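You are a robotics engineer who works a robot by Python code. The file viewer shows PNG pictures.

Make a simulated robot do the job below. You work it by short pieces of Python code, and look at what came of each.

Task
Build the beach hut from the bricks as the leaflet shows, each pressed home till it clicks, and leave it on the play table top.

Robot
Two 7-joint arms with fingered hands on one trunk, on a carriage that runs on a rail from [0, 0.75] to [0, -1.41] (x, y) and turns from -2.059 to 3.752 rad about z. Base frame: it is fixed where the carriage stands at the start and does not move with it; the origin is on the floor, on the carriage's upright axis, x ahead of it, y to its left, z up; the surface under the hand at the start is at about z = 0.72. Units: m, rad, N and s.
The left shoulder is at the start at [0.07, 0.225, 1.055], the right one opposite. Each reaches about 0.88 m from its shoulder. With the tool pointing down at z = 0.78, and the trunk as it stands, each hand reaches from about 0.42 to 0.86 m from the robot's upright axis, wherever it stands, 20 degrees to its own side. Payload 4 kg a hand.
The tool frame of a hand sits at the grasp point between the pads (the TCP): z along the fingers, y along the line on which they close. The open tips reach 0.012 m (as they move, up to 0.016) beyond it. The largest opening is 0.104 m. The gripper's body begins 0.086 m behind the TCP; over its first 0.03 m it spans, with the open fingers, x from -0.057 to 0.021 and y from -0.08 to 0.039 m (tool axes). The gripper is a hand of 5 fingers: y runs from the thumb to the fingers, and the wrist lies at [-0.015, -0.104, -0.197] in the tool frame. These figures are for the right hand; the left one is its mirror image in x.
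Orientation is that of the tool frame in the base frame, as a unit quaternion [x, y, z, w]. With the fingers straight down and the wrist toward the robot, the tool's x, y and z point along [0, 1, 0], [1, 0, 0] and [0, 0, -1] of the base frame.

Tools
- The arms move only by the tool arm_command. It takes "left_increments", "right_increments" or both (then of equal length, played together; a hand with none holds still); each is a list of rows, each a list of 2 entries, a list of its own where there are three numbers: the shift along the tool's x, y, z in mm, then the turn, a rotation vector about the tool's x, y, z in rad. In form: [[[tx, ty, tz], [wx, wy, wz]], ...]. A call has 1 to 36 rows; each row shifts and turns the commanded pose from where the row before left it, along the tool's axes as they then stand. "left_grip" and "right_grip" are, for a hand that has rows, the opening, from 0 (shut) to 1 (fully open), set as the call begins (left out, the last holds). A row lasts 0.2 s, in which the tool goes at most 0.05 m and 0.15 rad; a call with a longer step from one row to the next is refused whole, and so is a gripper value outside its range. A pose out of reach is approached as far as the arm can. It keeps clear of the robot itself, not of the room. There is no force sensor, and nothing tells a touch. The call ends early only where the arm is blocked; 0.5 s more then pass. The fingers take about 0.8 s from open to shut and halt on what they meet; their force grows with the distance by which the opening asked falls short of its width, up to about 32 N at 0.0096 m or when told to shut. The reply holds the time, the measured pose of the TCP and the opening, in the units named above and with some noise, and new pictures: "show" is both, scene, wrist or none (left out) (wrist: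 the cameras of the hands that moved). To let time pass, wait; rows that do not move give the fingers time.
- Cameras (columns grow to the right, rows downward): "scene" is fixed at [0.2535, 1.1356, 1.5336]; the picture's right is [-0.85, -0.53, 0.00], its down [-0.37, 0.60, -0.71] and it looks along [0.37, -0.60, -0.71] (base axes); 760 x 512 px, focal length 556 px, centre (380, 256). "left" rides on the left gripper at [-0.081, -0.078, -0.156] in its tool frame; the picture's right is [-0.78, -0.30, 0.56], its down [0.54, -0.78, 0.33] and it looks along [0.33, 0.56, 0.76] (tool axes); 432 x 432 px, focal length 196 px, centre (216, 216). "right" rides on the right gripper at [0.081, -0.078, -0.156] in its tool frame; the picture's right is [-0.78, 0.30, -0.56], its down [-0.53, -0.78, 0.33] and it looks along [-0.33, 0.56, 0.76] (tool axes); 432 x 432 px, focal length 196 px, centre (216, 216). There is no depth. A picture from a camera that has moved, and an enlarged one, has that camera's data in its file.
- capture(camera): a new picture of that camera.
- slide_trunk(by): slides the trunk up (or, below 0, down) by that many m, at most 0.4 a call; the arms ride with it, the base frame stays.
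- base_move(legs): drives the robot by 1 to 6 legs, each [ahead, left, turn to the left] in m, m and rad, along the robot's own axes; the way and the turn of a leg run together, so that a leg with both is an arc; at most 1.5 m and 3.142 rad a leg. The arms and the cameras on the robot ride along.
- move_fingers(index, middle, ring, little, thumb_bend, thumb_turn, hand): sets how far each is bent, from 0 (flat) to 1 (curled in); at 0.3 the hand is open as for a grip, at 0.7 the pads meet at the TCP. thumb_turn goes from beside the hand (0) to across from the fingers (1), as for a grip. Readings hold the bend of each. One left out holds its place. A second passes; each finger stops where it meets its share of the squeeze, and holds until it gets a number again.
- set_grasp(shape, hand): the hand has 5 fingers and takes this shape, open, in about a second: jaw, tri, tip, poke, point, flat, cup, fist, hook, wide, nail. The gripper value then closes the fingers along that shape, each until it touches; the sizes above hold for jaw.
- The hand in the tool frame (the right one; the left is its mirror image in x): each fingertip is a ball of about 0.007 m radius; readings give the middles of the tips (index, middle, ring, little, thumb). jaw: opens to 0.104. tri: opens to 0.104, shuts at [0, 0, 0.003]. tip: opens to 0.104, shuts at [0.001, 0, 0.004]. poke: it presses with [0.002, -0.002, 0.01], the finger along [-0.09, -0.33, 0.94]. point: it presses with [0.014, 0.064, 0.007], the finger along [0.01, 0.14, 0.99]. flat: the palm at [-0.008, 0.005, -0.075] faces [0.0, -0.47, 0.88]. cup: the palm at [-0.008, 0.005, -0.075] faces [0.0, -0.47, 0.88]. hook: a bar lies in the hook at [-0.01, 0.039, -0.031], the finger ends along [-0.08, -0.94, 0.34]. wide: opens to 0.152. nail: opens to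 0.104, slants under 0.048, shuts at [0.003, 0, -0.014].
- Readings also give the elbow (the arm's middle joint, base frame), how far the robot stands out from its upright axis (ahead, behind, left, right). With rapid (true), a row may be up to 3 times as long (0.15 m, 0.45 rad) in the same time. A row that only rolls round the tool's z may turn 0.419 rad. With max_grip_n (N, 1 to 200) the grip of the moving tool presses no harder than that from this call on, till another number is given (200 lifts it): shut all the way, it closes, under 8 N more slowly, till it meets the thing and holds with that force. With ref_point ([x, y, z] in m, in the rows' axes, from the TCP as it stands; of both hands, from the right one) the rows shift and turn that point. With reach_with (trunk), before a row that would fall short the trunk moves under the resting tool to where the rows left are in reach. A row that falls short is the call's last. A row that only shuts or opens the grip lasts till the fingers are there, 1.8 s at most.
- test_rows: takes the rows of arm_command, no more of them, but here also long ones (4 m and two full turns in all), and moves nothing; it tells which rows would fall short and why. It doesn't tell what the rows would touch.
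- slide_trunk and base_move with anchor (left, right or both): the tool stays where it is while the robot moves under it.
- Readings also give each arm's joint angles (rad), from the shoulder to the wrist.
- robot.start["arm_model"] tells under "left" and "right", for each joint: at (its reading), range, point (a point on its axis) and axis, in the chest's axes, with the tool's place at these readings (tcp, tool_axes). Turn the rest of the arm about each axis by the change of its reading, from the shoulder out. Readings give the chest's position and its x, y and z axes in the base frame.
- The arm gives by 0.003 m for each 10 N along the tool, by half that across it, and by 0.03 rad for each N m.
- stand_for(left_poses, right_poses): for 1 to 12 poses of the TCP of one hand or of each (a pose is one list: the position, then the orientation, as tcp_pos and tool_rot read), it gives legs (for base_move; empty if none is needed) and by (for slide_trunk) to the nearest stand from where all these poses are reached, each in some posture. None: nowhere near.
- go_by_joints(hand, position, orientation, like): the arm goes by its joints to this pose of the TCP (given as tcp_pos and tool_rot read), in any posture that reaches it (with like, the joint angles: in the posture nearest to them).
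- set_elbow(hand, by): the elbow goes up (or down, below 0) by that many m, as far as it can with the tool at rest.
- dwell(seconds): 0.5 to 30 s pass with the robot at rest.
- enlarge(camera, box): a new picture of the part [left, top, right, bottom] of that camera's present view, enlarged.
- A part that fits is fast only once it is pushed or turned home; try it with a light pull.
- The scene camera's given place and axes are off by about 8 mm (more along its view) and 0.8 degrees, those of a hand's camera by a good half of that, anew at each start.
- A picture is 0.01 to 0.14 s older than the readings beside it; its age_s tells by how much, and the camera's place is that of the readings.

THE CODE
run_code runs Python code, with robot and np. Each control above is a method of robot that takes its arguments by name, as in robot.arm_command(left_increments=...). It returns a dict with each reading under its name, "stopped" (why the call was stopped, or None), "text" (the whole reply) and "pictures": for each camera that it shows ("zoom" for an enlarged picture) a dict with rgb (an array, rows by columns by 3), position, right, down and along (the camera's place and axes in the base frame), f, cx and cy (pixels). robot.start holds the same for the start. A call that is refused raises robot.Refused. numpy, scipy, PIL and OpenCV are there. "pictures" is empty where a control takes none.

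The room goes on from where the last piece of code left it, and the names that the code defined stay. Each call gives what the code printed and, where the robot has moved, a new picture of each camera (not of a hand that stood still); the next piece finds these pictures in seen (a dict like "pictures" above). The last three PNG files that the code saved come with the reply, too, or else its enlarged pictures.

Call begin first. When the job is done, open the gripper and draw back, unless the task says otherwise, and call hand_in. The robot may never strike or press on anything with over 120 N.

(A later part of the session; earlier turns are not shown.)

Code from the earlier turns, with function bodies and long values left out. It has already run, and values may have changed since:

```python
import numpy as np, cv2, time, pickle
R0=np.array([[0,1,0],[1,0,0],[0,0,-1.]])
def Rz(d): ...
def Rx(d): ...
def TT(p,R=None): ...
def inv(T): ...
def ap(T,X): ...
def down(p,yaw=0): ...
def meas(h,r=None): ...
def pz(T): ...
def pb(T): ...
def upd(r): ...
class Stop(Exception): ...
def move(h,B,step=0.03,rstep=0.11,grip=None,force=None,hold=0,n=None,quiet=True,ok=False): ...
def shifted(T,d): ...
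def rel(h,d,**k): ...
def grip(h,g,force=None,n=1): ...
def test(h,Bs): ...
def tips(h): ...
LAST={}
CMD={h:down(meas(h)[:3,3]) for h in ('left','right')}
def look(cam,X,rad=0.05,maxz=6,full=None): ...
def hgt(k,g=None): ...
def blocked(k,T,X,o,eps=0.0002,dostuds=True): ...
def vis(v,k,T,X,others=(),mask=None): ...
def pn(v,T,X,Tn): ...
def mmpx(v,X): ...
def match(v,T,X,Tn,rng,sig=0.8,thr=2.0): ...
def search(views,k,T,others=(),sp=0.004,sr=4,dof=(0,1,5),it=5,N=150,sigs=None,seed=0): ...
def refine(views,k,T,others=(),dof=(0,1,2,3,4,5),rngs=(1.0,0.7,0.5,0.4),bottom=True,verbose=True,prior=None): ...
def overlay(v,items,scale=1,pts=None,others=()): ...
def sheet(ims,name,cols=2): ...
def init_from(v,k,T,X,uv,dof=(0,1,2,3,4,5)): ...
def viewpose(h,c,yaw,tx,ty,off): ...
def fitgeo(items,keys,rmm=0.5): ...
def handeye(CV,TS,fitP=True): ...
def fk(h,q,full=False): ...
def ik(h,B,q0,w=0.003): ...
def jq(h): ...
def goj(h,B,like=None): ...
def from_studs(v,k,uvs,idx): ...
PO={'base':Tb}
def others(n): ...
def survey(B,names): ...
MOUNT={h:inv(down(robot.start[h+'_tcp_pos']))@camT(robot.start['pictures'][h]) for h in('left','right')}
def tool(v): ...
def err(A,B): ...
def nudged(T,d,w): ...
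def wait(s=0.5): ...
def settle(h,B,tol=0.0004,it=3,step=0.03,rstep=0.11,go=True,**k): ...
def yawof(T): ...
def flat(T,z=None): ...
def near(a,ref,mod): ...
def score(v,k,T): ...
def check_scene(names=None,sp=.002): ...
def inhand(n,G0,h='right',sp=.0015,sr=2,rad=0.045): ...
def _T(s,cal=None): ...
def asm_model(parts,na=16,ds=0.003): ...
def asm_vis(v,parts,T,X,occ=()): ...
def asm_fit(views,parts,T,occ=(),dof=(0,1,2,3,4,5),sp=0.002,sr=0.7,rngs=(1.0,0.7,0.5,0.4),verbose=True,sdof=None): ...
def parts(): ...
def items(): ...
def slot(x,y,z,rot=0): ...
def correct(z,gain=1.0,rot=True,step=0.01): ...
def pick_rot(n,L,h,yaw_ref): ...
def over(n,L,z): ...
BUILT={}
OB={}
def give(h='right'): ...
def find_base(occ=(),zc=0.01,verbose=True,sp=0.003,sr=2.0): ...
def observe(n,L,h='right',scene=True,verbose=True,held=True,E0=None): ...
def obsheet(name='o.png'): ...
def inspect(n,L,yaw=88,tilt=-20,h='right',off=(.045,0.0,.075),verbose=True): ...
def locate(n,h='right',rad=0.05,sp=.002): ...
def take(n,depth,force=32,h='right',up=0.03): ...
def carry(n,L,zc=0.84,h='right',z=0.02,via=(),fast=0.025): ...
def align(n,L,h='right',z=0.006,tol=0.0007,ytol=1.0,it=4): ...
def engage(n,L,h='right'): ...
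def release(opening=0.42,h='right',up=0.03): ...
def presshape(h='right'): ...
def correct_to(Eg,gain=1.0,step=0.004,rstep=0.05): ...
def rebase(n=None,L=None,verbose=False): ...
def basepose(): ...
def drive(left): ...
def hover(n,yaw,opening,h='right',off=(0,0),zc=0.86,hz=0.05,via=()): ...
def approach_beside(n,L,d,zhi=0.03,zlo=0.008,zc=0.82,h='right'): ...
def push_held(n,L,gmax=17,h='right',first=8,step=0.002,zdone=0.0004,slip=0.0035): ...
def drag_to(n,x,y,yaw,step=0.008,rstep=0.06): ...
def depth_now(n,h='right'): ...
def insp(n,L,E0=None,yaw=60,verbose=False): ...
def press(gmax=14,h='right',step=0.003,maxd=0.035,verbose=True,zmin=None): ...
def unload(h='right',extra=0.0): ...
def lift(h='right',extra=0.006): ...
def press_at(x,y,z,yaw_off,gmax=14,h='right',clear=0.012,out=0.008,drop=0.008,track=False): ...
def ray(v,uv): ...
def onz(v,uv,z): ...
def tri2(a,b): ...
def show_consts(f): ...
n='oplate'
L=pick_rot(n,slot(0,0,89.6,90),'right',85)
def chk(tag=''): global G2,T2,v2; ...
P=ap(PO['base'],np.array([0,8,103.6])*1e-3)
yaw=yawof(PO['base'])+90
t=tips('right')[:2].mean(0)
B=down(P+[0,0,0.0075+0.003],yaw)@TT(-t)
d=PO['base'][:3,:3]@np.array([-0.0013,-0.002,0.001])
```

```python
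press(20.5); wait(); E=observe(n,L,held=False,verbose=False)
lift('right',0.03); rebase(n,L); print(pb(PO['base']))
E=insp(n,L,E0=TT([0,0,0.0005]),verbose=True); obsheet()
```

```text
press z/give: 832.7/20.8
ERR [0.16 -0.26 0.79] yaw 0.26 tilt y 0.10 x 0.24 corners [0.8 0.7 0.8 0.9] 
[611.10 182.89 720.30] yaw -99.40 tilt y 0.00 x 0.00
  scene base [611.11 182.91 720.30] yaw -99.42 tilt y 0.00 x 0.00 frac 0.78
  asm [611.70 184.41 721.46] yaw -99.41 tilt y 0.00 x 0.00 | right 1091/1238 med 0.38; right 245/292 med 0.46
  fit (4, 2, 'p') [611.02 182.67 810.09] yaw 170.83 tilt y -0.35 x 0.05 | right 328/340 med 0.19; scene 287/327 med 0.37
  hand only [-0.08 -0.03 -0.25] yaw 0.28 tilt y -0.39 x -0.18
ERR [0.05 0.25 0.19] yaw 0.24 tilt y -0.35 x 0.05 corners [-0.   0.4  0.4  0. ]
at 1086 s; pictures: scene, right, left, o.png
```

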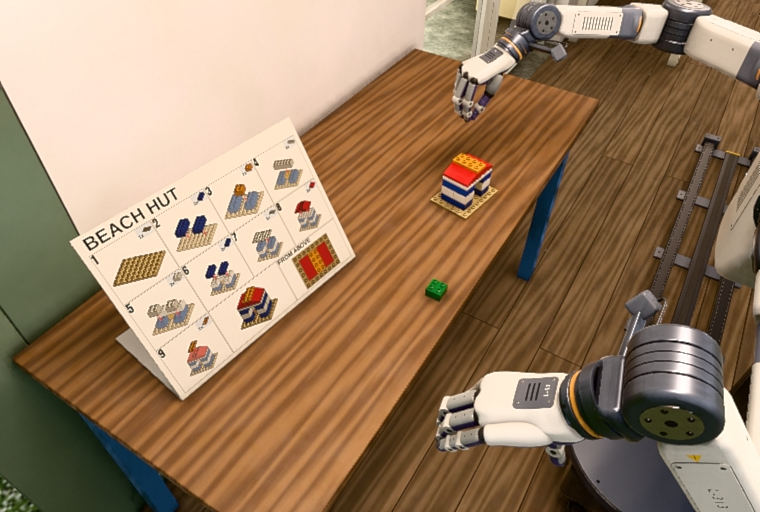

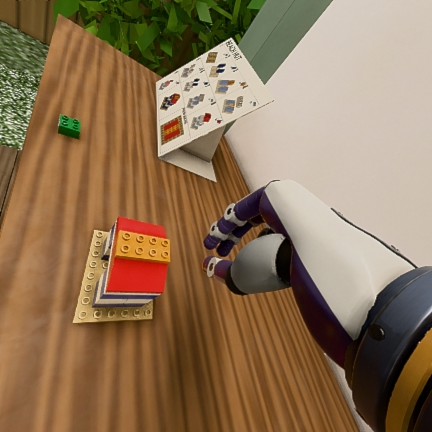

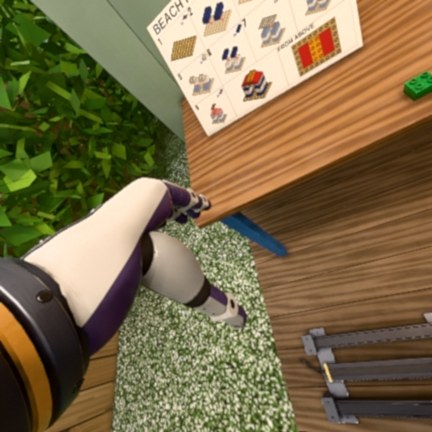

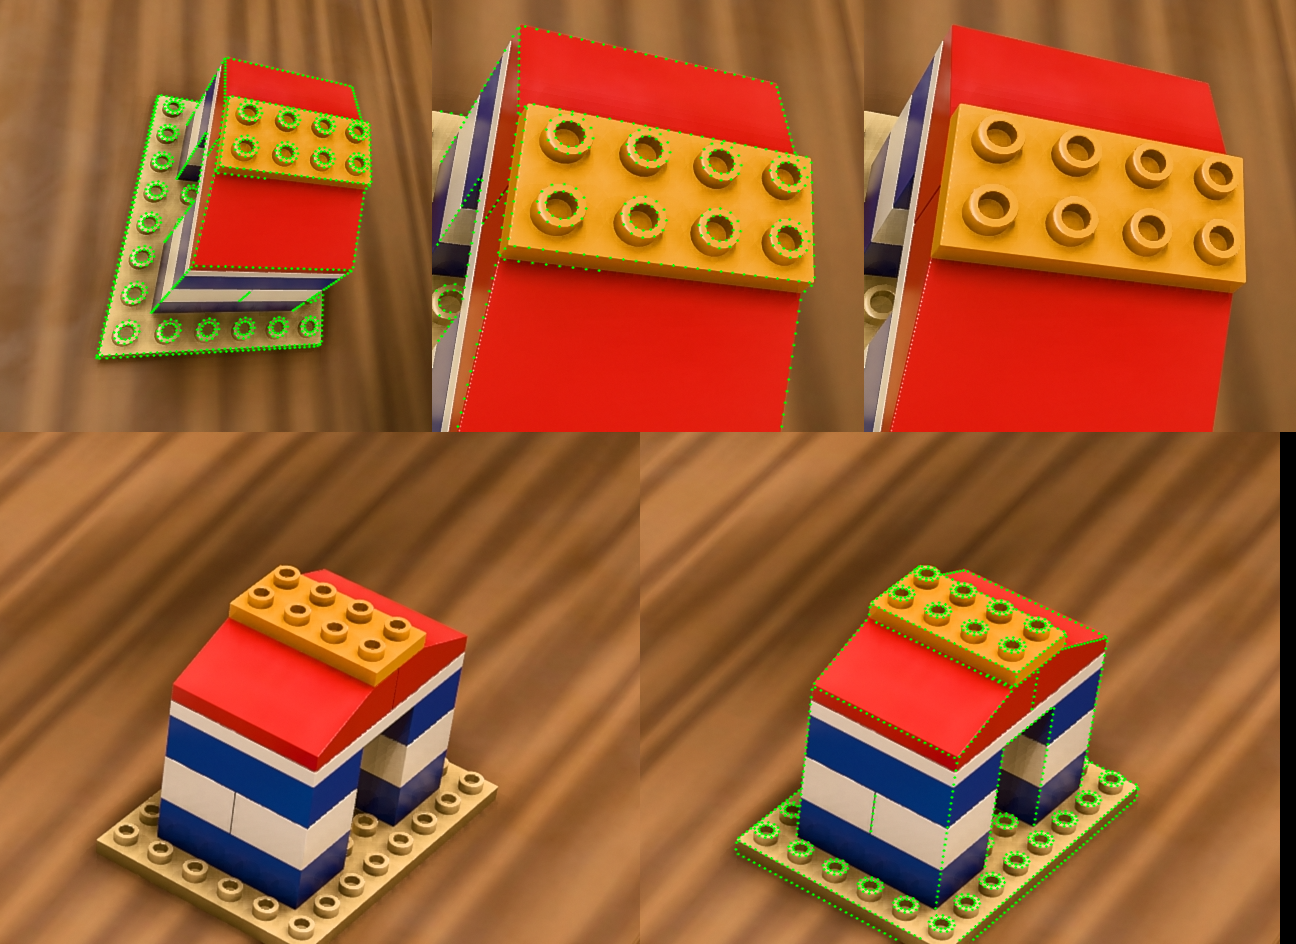

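```python
BUILT[n]=L
def pix(B,X,h='right'):
    Tc=B@MOUNT[h]; p=ap(inv(Tc),X); return (216+196*p[...,:2]/p[...,2:]).round(0), Tc[:3,3].round(3)
hc=ap(PO['base'],[0,0,0.05])
V1=down([0.66,0.03,0.775],60)@TT([0,0,0],Rx(-15))
V2=down([0.47,0.08,0.78],10)@TT([0,0,0],Rx(-15))
for V in (V1,V2): print(pz(V),pix(V,hc))
print(test('right',[shifted(V1,[0,0,0.13]),V1,shifted(V1,[0,0,0.1]),shifted(V2,[0,0,0.1]),V2]))
```

```text
[660.0 30.0 775.0] yaw 60.00 tilt y -15.00 x 0.00 (array([148., 133.]), array([ 0.532, -0.03 ,  0.906]))
[470.0 80.0 780.0] yaw 10.00 tilt y -15.00 x -0.00 (array([185., 143.]), array([0.342, 0.139, 0.911]))
every row is in reach
right fingertips at the last pose, as now bent (base frame): [[0.477, 0.09, 0.778], [0.48, 0.074, 0.778], [0.453, 0.053, 0.832], [0.452, 0.041, 0.838], [0.461, 0.079, 0.775]]
at 1086 s; pictures: scene
```

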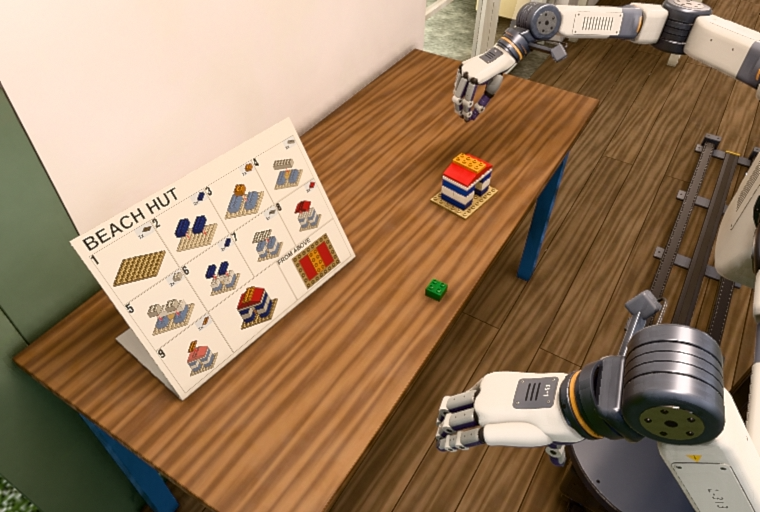

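```python
def upright(v):
    T=v.T(); up=T[:3,:3].T@np.array([0,0,1.]); c=ap(inv(T),hc); a=v.proj(np.array([hc,hc+[0,0,0.01]])); d=a[1]-a[0]
    ang=np.degrees(np.arctan2(d[0],-d[1])); im=cv2.resize(v.img,None,fx=2,fy=2,interpolation=cv2.INTER_CUBIC); H,W=im.shape[:2]
    return cv2.warpAffine(im,cv2.getRotationMatrix2D((W/2,H/2),ang,1),(W,H),flags=cv2.INTER_CUBIC)
move('right',[shifted(V1,[0,0,0.13]),V1],step=0.025,hold=1); wait(); a=look('right',hc,0.068)
move('right',[shifted(V1,[0,0,0.1]),shifted(V2,[0,0,0.1]),V2],step=0.025,hold=1); wait(); b=look('right',hc,0.068)
sheet([upright(a),upright(b)],'o.png',2)
```

```text
at 1093 s; pictures: scene, right, o.png
```

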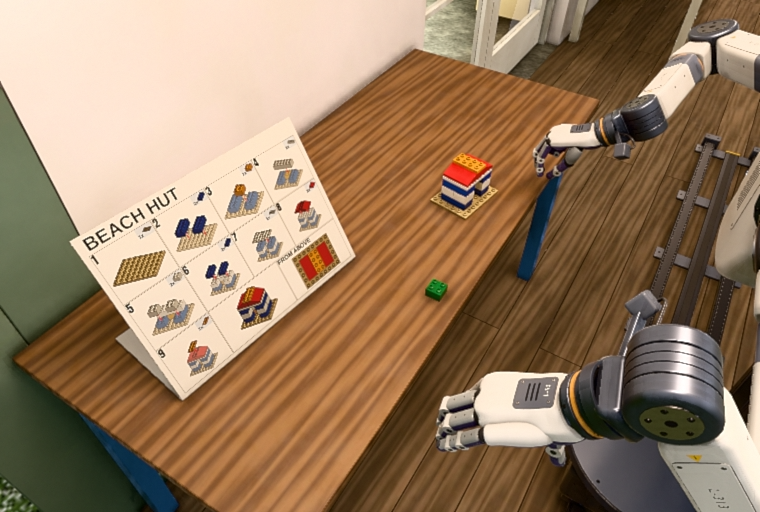

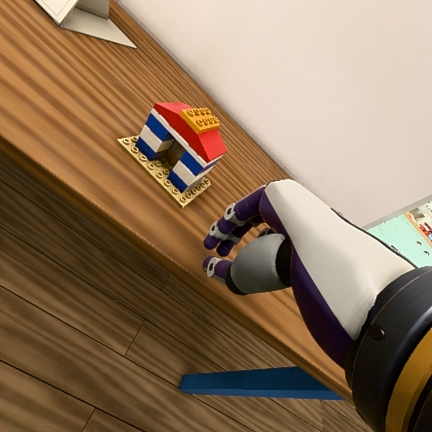

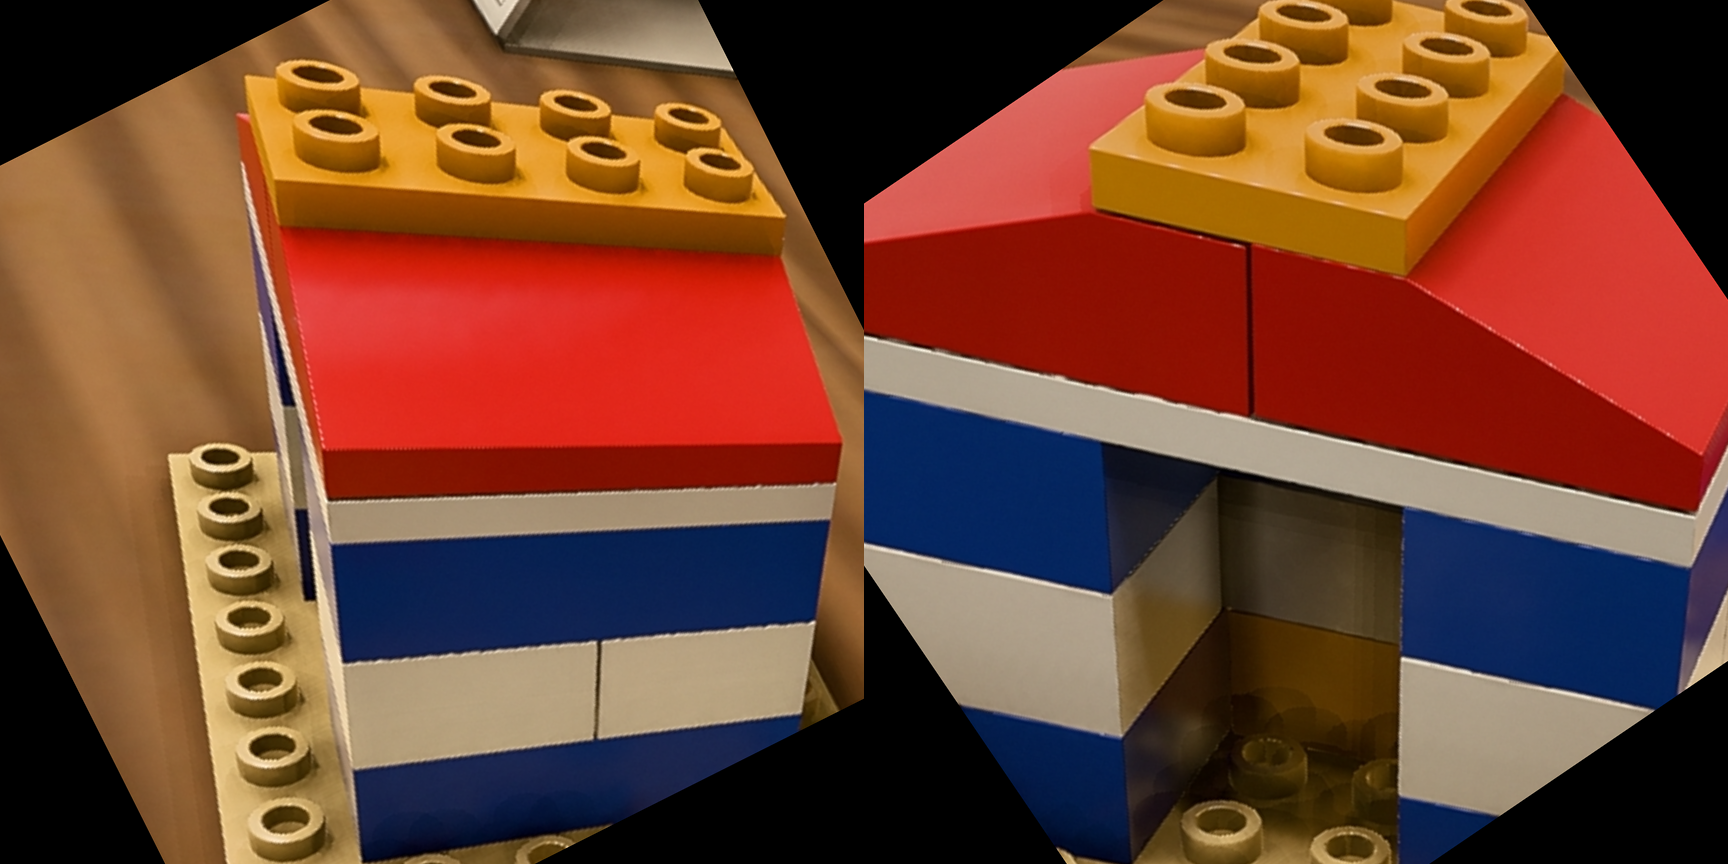

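```python
def upr(v,X,s=1.5):
    a=v.proj(np.array([X,X+[0,0,0.01]])); d=a[1]-a[0]
    ang=np.degrees(np.arctan2(d[0],-d[1])); im=cv2.resize(v.img,None,fx=s,fy=s,interpolation=cv2.INTER_CUBIC); H,W=im.shape[:2]
    return cv2.warpAffine(im,cv2.getRotationMatrix2D((W/2,H/2),ang,1),(W,H),flags=cv2.INTER_CUBIC)
def frontviews(name):
    P0=PO['base']; yaw=yawof(P0)
    V=TT(ap(P0,[0.075,-0.075,0.045]),Rz(yaw+90+20)@R0@Rx(-25))
    print(pz(V),pix(V,ap(P0,[0,-0.032,0.08])))
    return V
V3=frontviews('o.png'); print(test('right',[V3]))
print(ap(inv(PO['base'])@V3,[[0,0.04,0.01],[0.024,0.045,-0.05],[0.024,0.045,-0.09],[0.081,-0.078,-0.156]]).round(3))
```

```text
[524.9 121.2 765.3] yaw 10.58 tilt y -25.00 x 0.00 (array([197., 165.]), array([0.376, 0.175, 0.874]))
every row is in reach
right fingertips at the last pose, as now bent (base frame): [[0.533, 0.132, 0.766], [0.536, 0.115, 0.766], [0.499, 0.092, 0.814], [0.498, 0.081, 0.819], [0.517, 0.121, 0.759]]
[[ 0.061 -0.037  0.053]
 [ 0.046 -0.065  0.109]
 [ 0.052 -0.081  0.146]
 [ 0.046 -0.231  0.153]]
at 1093 s; pictures: scene
```

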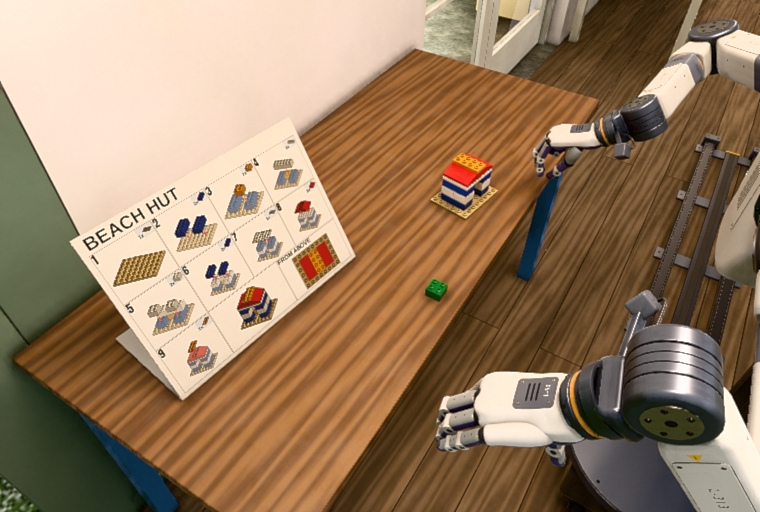

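```python
def Vfront(): 
    P0=PO['base']; return TT(ap(P0,[0.108,0.01,0.07]),Rz(yawof(P0)+90)@R0@Rx(-42))
V3=Vfront(); print(pz(V3),pix(V3,ap(PO['base'],[[-0.048,-0.032,0.07],[0,-0.032,0.09],[0.048,-0.032,0.07]])))
pre=shifted(V3,PO['base'][:3,:3]@np.array([0.02,-0.10,0.02]))
print(test('right',[pre,V3]))
print(ap(inv(PO['base'])@V3,[[0.024,0.04,0.01],[0.024,-0.068,-0.05],[0.024,-0.08,-0.086],[0.081,-0.078,-0.156],[-0.015,-0.104,-0.197]]).round(3))
q,e=ik('right',V3,jq('right')); print(q.round(2),e, fk('right',q,True)[1].round(3))
```

```text
[603.3 74.7 790.3] yaw -9.42 tilt y -42.00 x -0.00 (array([[-15., 149.],
       [ 98., 174.],
       [154., 243.]]), array([0.457, 0.181, 0.854]))
every row is in reach
right fingertips at the last pose, as now bent (base frame): [[0.613, 0.082, 0.794], [0.611, 0.065, 0.794], [0.557, 0.058, 0.828], [0.55, 0.048, 0.831], [0.597, 0.076, 0.782]]
[[ 0.084  0.046  0.089]
 [ 0.084 -0.074  0.062]
 [ 0.084 -0.107  0.08 ]
 [ 0.027 -0.152  0.134]
 [ 0.123 -0.199  0.147]]
[ 1.1   0.71 -1.64  2.01 -0.31 -1.49  1.73] 1.3763513123948481e-05 [[ 0.069  0.067  1.057]
 [ 0.068 -0.003  1.057]
 [ 0.138 -0.069  1.021]
 [ 0.31  -0.208  0.932]
 [ 0.348 -0.115  0.905]
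 [ 0.394  0.094  0.867]
 [ 0.447  0.085  0.856]]
at 1093 s; pictures: scene
```

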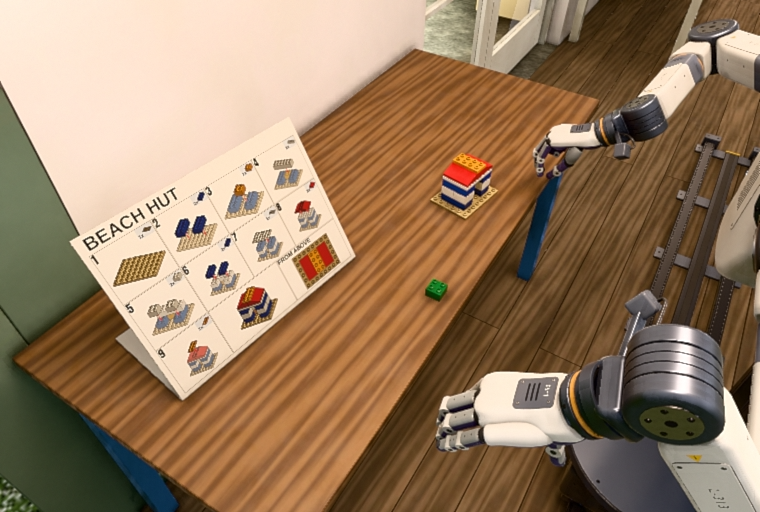

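```python
def seamshots(name):
    P0=PO['base']; ims=[]
    for X in ([0,-0.032,0.089],[-0.026,-0.032,0.068],[0.036,-0.032,0.068]):
        Xw=ap(P0,X); v=look('right',Xw,0.022); ims.append(upr(v,Xw,1.35))
    for X in ([-0.026,-0.032,0.036],[0.036,-0.032,0.036],[0.03,-0.032,0.012]):
        Xw=ap(P0,X); v=look('right',Xw,0.026); ims.append(upr(v,Xw,1.35))
    sheet(ims,name,3)
V3=shifted(Vfront(),PO['base'][:3,:3]@np.array([-0.004,-0.012,0.0]))
move('right',[pre,V3],step=0.02,rstep=0.08,hold=1); wait(); seamshots('o.png')
```

```text
at 1097 s; pictures: scene, right, o.png
```

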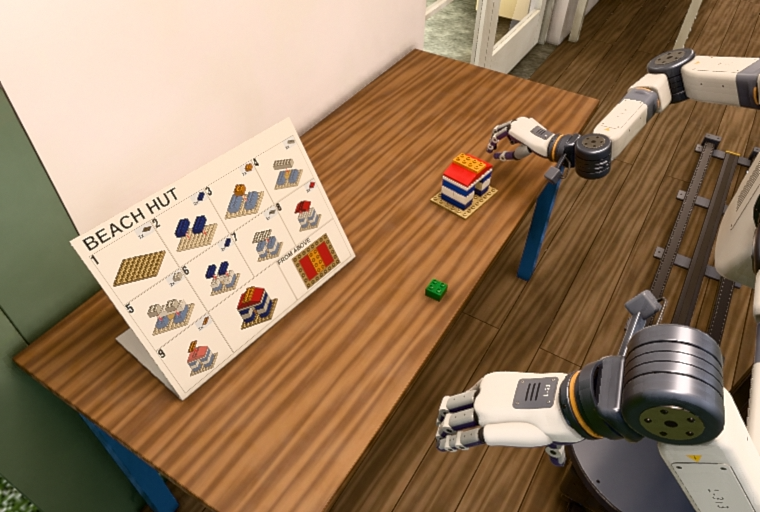

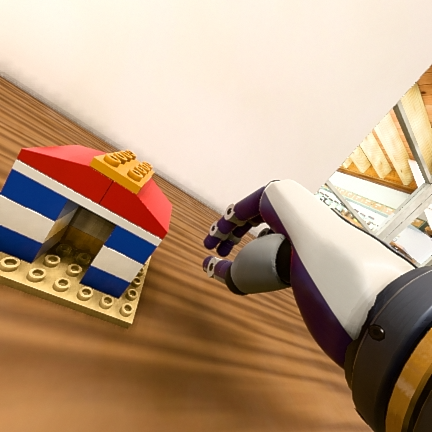

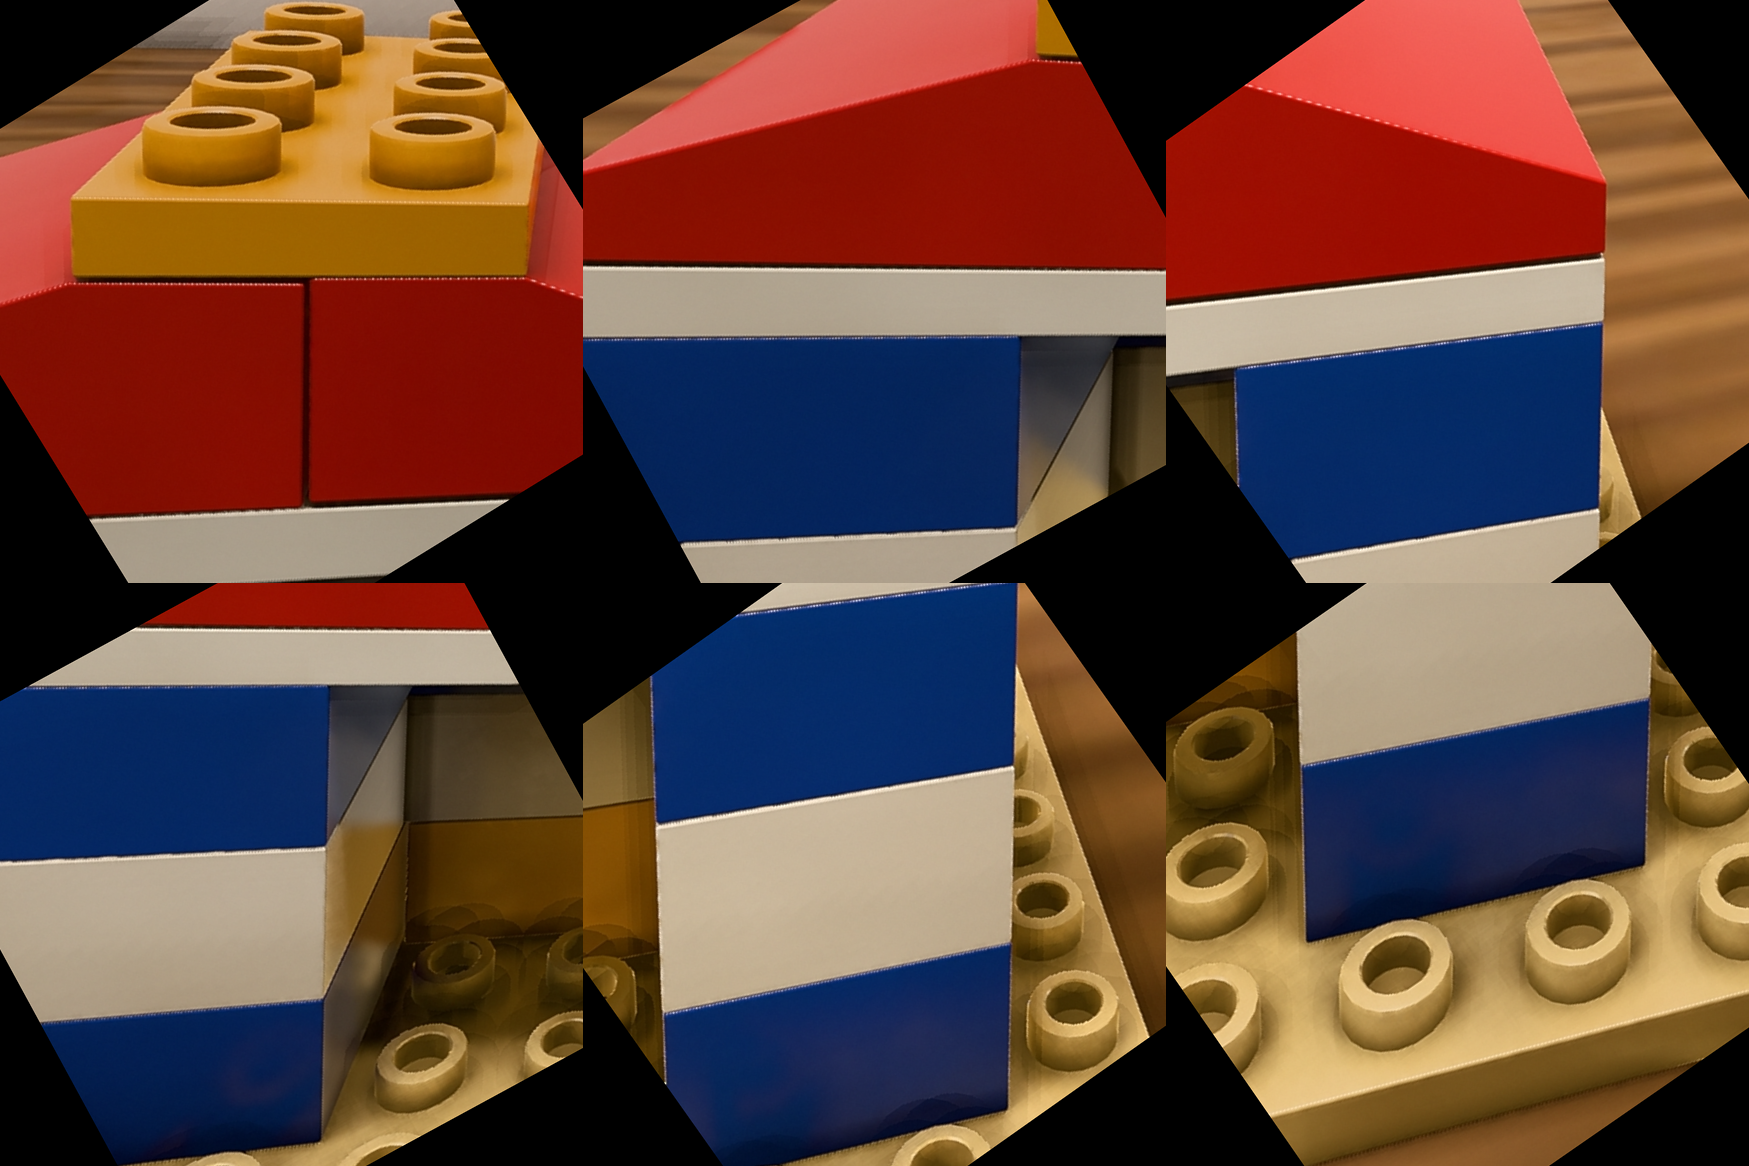

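```python
def leave_front():
    move('right',[shifted(CMD['right'],PO['base'][:3,:3]@np.array([0.015,-0.03,0.03])),down(ap(PO['base'],[0.09,-0.02,0.16]),yawof(PO['base'])+90)],step=0.02,rstep=0.09,hold=1)
def go_front(name):
    rebase(n,L); V=shifted(Vfront(),PO['base'][:3,:3]@np.array([-0.004,-0.012,0.0]))
    C=CMD['right']; top=down(ap(PO['base'],[0.11,-0.02,0.16]),yawof(PO['base'])+90)
    move('right',[shifted(C,[0,0,max(0,0.87-C[2,3])]),top,shifted(V,PO['base'][:3,:3]@np.array([0.015,-0.03,0.03])),V],step=0.02,rstep=0.1,hold=1); wait(); seamshots(name)
leave_front()
press_at(0,-8,100.0,0,gmax=23,out=0.03,track=True)
go_front('o.png')
```

```text
before [611.14 182.79 720.30] yaw -99.36 tilt y 0.00 x 0.00 [595.0 185.4 836.5] yaw -9.08 tilt y -0.24 x 0.10
  press z/give: 834.2/1.2 832.6/2.6 832.5/5.5 833.2/9.2 833.1/12.1 829.6/11.6 831.3/16.3 831.1/19.1 831.0/22.0 831.0/23.3
   loaded [611.00 182.85 720.30] yaw -99.39 tilt y 0.00 x 0.00 [597.5 187.7 831.0] yaw -9.26 tilt y -1.62 x 1.03 [ 7.1  5.8  2.1 -8.8  4.7  2.2]
   after  [610.99 182.67 720.30] yaw -99.40 tilt y 0.00 x 0.00
at 1121 s; pictures: scene, o.png
```

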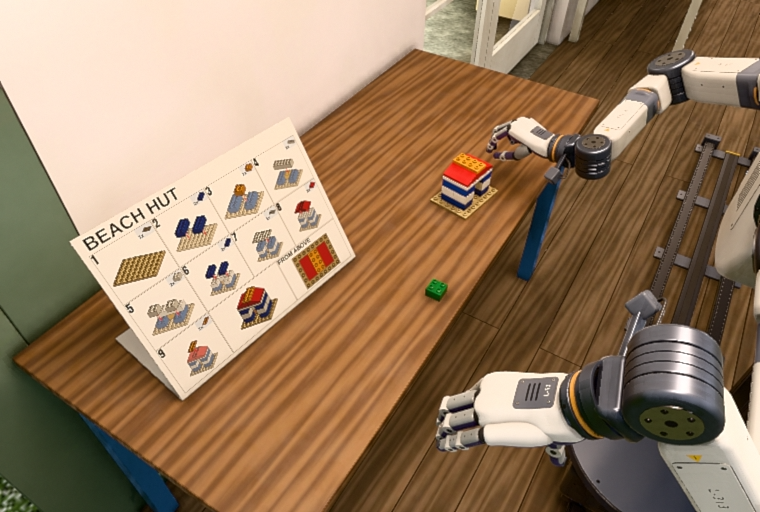

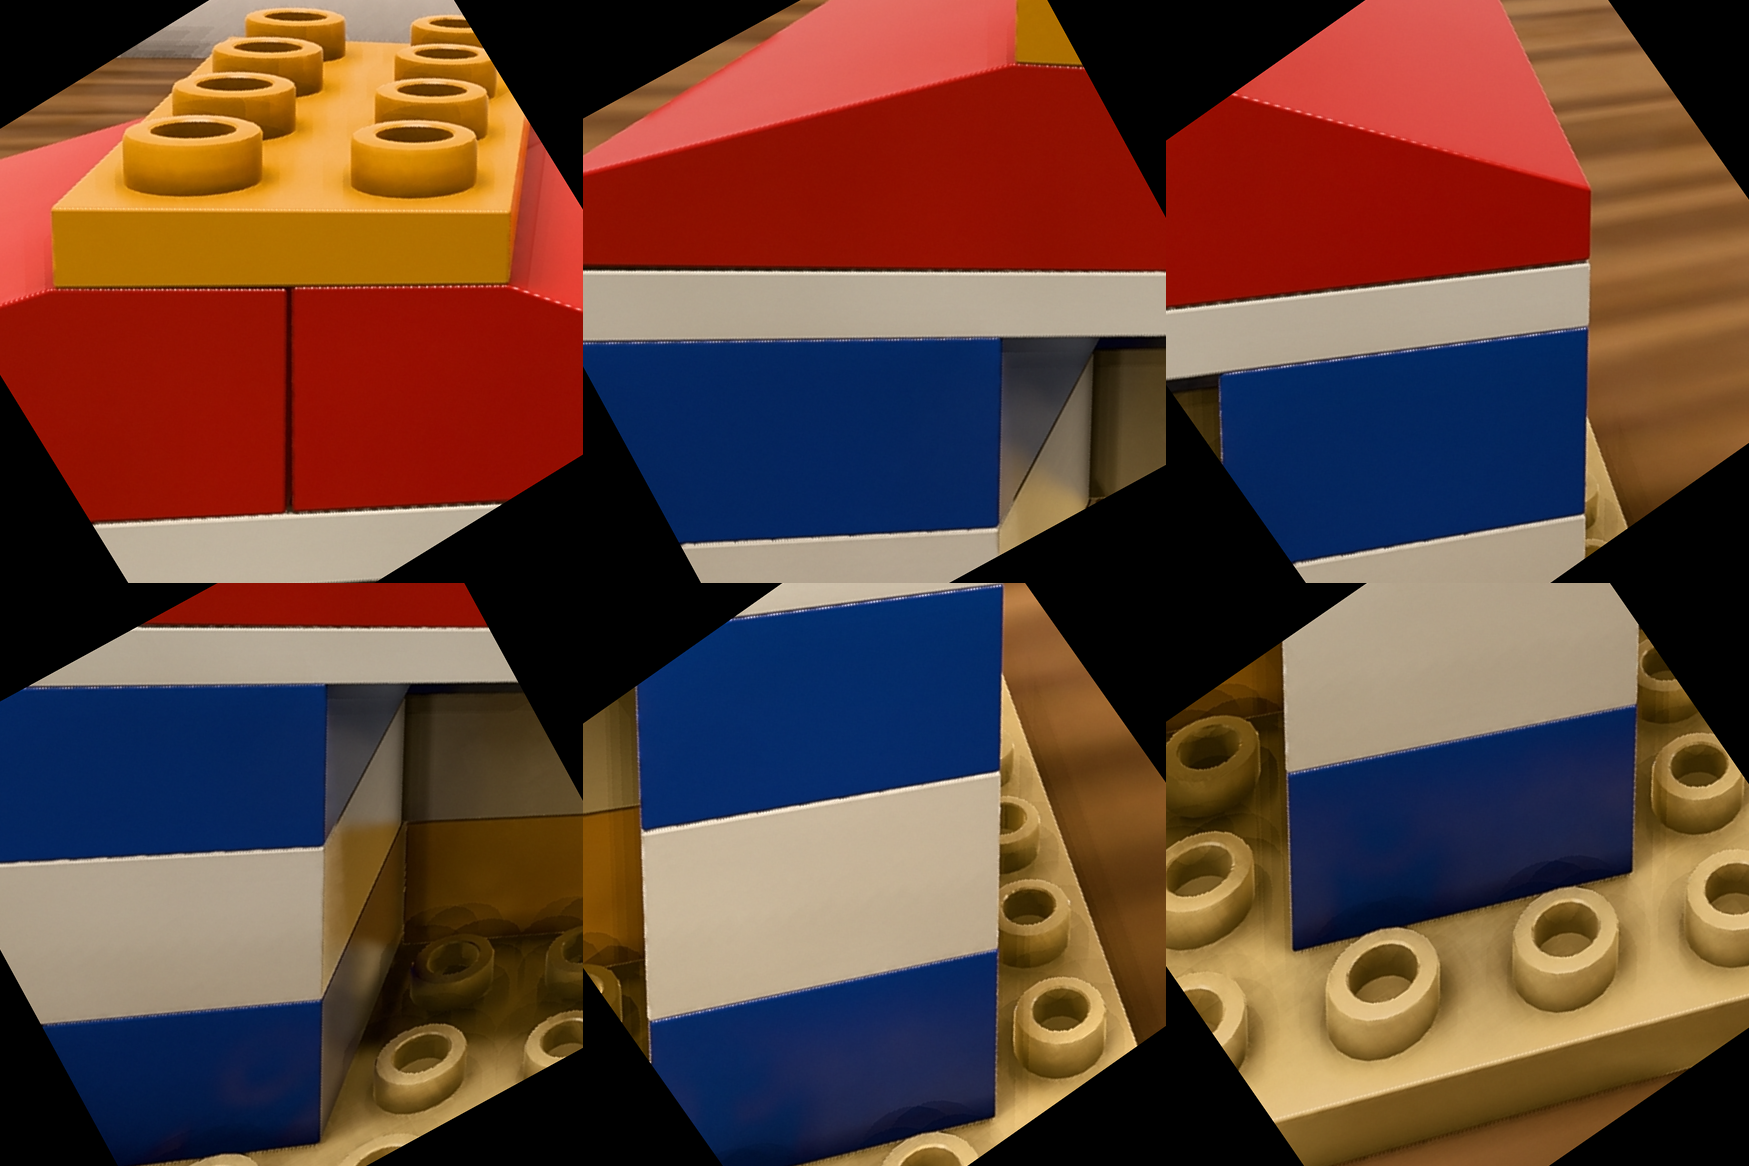

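```python
leave_front()
upd(robot.move_fingers(thumb_bend=0.05,hand='right')); wait()
def zs(x): return 70.4+19.2-0.4*max(0,abs(x)-16)+0.6
move('right',down(ap(PO['base'],[0.03,-0.01,0.15]),yawof(PO['base'])+180),step=0.02,rstep=0.12,hold=1)
press_at(31,-10,zs(31),90,gmax=22,out=0.035,track=True)
vs=look('scene',ap(PO['base'],[0,0,0.06]),0.05); sheet([vs],'o.png',1)
```

```text
before [611.00 182.73 720.30] yaw -99.40 tilt y 0.00 x 0.00 [594.6 142.9 820.1] yaw 80.60 tilt y -0.10 x 0.12
  press z/give: 818.4/4.0 814.2/2.8 814.0/5.6 812.8/7.4 812.6/10.2 809.3/9.9 807.9/11.5 TOO LOW
   loaded [611.51 184.20 720.30] yaw -99.36 tilt y 0.00 x 0.00 [595.7 144.1 807.9] yaw 80.48 tilt y -0.50 x -0.53 [ 7.   1.9  0.6 -9.2  3.6  1.2]
   after  [611.92 189.20 720.30] yaw -99.78 tilt y 0.00 x 0.00
at 1143 s; pictures: scene, right, o.png
```

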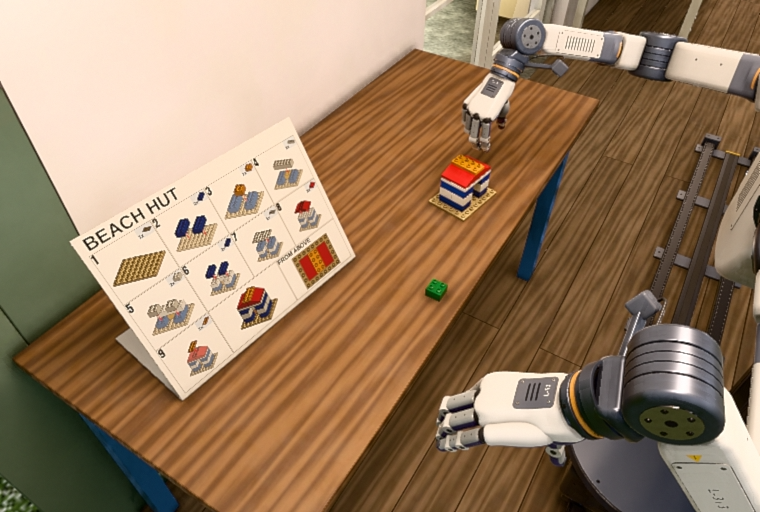

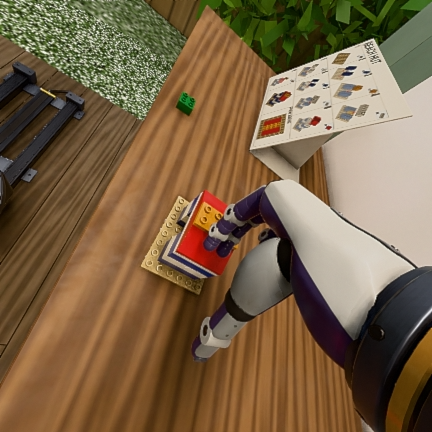

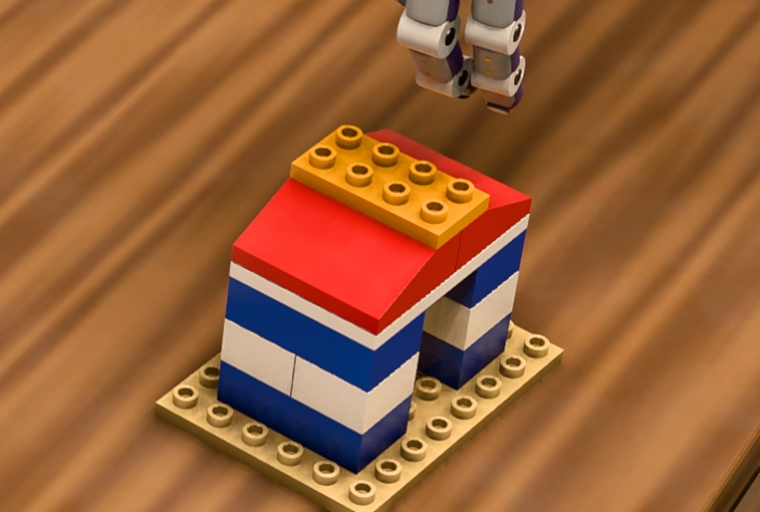

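```python
def press_slope(x,y,tilt,gmax,out=0.035,drop=0.008):
    h='right'; sg=np.sign(x); nrm=np.array([sg*0.371,0,0.928]); c=np.array([x,y,89.6-0.4*(abs(x)-16)])+7.3*nrm
    P=ap(PO['base'],c*1e-3); t=tips(h)[:2].mean(0)
    B=down(P+[0,0,0.003],yawof(PO['base'])+180)@TT([0,0,0],Rx(tilt))@TT(-t)
    zc=0.7203+0.128; C=CMD[h]; W=[shifted(C,[0,0,max(0,zc-C[2,3])]),shifted(B,[0,0,zc-B[2,3]]),B]
    tx=test(h,W+[shifted(B,[0,0,-0.035])])
    if 'every row' not in tx: raise Stop(tx)
    move(h,W[:2],step=0.015,rstep=0.08,hold=1); settle(h,B,step=0.006,it=2,tol=0.0006)
    f=lambda: (ap(inv(PO['base'])@meas(h),tips(h)[:2])*1e3).round(1).tolist()
    print('  tips',f()); press(gmax,h,zmin=B[2,3]-0.003-drop); rebase(n,L); print('  loaded',f(),pb(PO['base']))
    lift(h,out); rebase(n,L); print('  after',pb(PO['base']))
press_slope(28,-9,-22,22)
vs=look('scene',ap(PO['base'],[0,0,0.06]),0.05); sheet([vs],'o.png',1)
```

```text
tips [[32.4, -17.5, 95.3], [29.8, -1.2, 94.3]]
  press z/give: 812.7/1.2 812.3/3.8 812.2/6.7 811.2/8.7 811.1/11.6 811.0/14.5 810.8/17.3 810.7/20.2 811.5/23.1
  loaded [[32.5, -17.3, 91.7], [30.3, 0.0, 91.9]] [611.92 189.29 720.30] yaw -99.79 tilt y 0.00 x 0.00
  after [611.97 189.27 720.30] yaw -99.78 tilt y 0.00 x 0.00
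at 1159 s; pictures: scene, right, o.png
```

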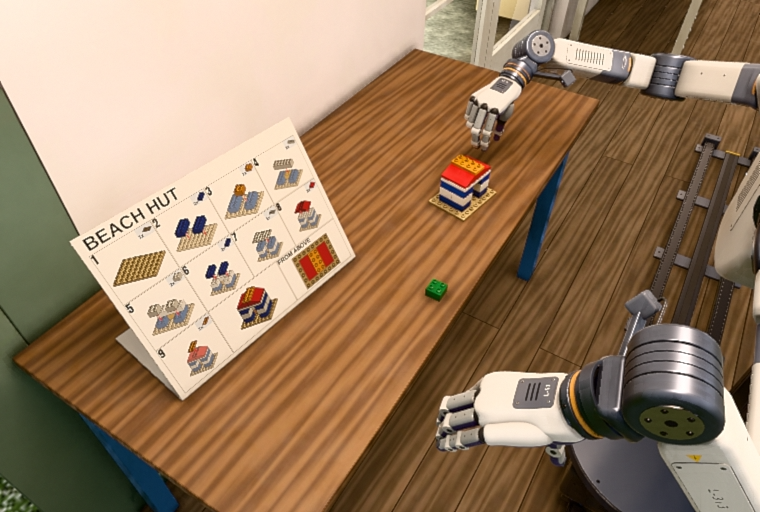

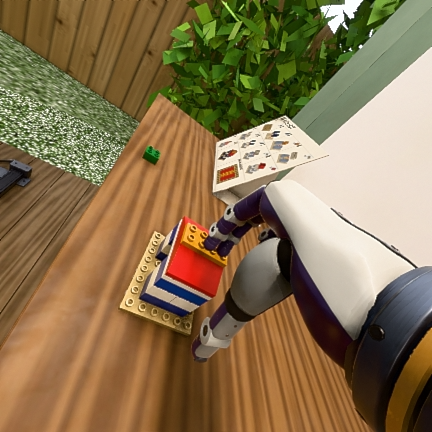

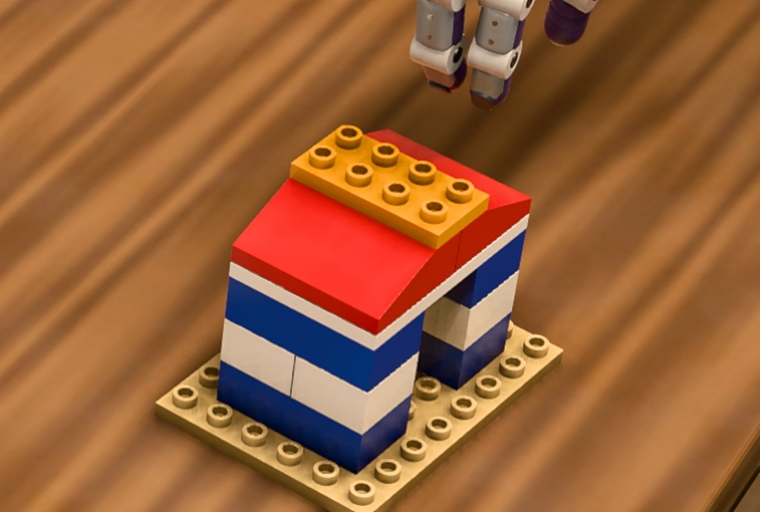

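```python
press_slope(-29,-9,-4,22)
grip('right',0.04); wait(); print(LAST['r']['right_shape'],(tips('right')*1e3).round(1).tolist())
go_front('o.png')
```

```text
tips [[-30.8, -17.7, 94.3], [-32.3, -1.4, 94.5]]
  press z/give: 816.3/1.8 815.1/3.6 815.4/6.9 814.7/9.2 813.3/10.8 812.7/13.2 812.4/15.9 811.4/17.9 811.2/20.7 810.5/21.6 810.4/22.5
  loaded [[-36.2, -18.9, 89.8], [-36.9, -2.0, 90.2]] [611.95 189.26 720.30] yaw -99.76 tilt y 0.00 x 0.00
  after [612.97 185.85 720.30] yaw -99.69 tilt y 0.00 x 0.00
tri [[8.4, 8.6, 3.8], [-8.6, 9.3, 3.2], [-25.4, -6.9, -56.1], [-36.6, -8.0, -62.8], [-0.3, -18.6, 3.1]]
at 1184 s; pictures: scene, right, o.png
```

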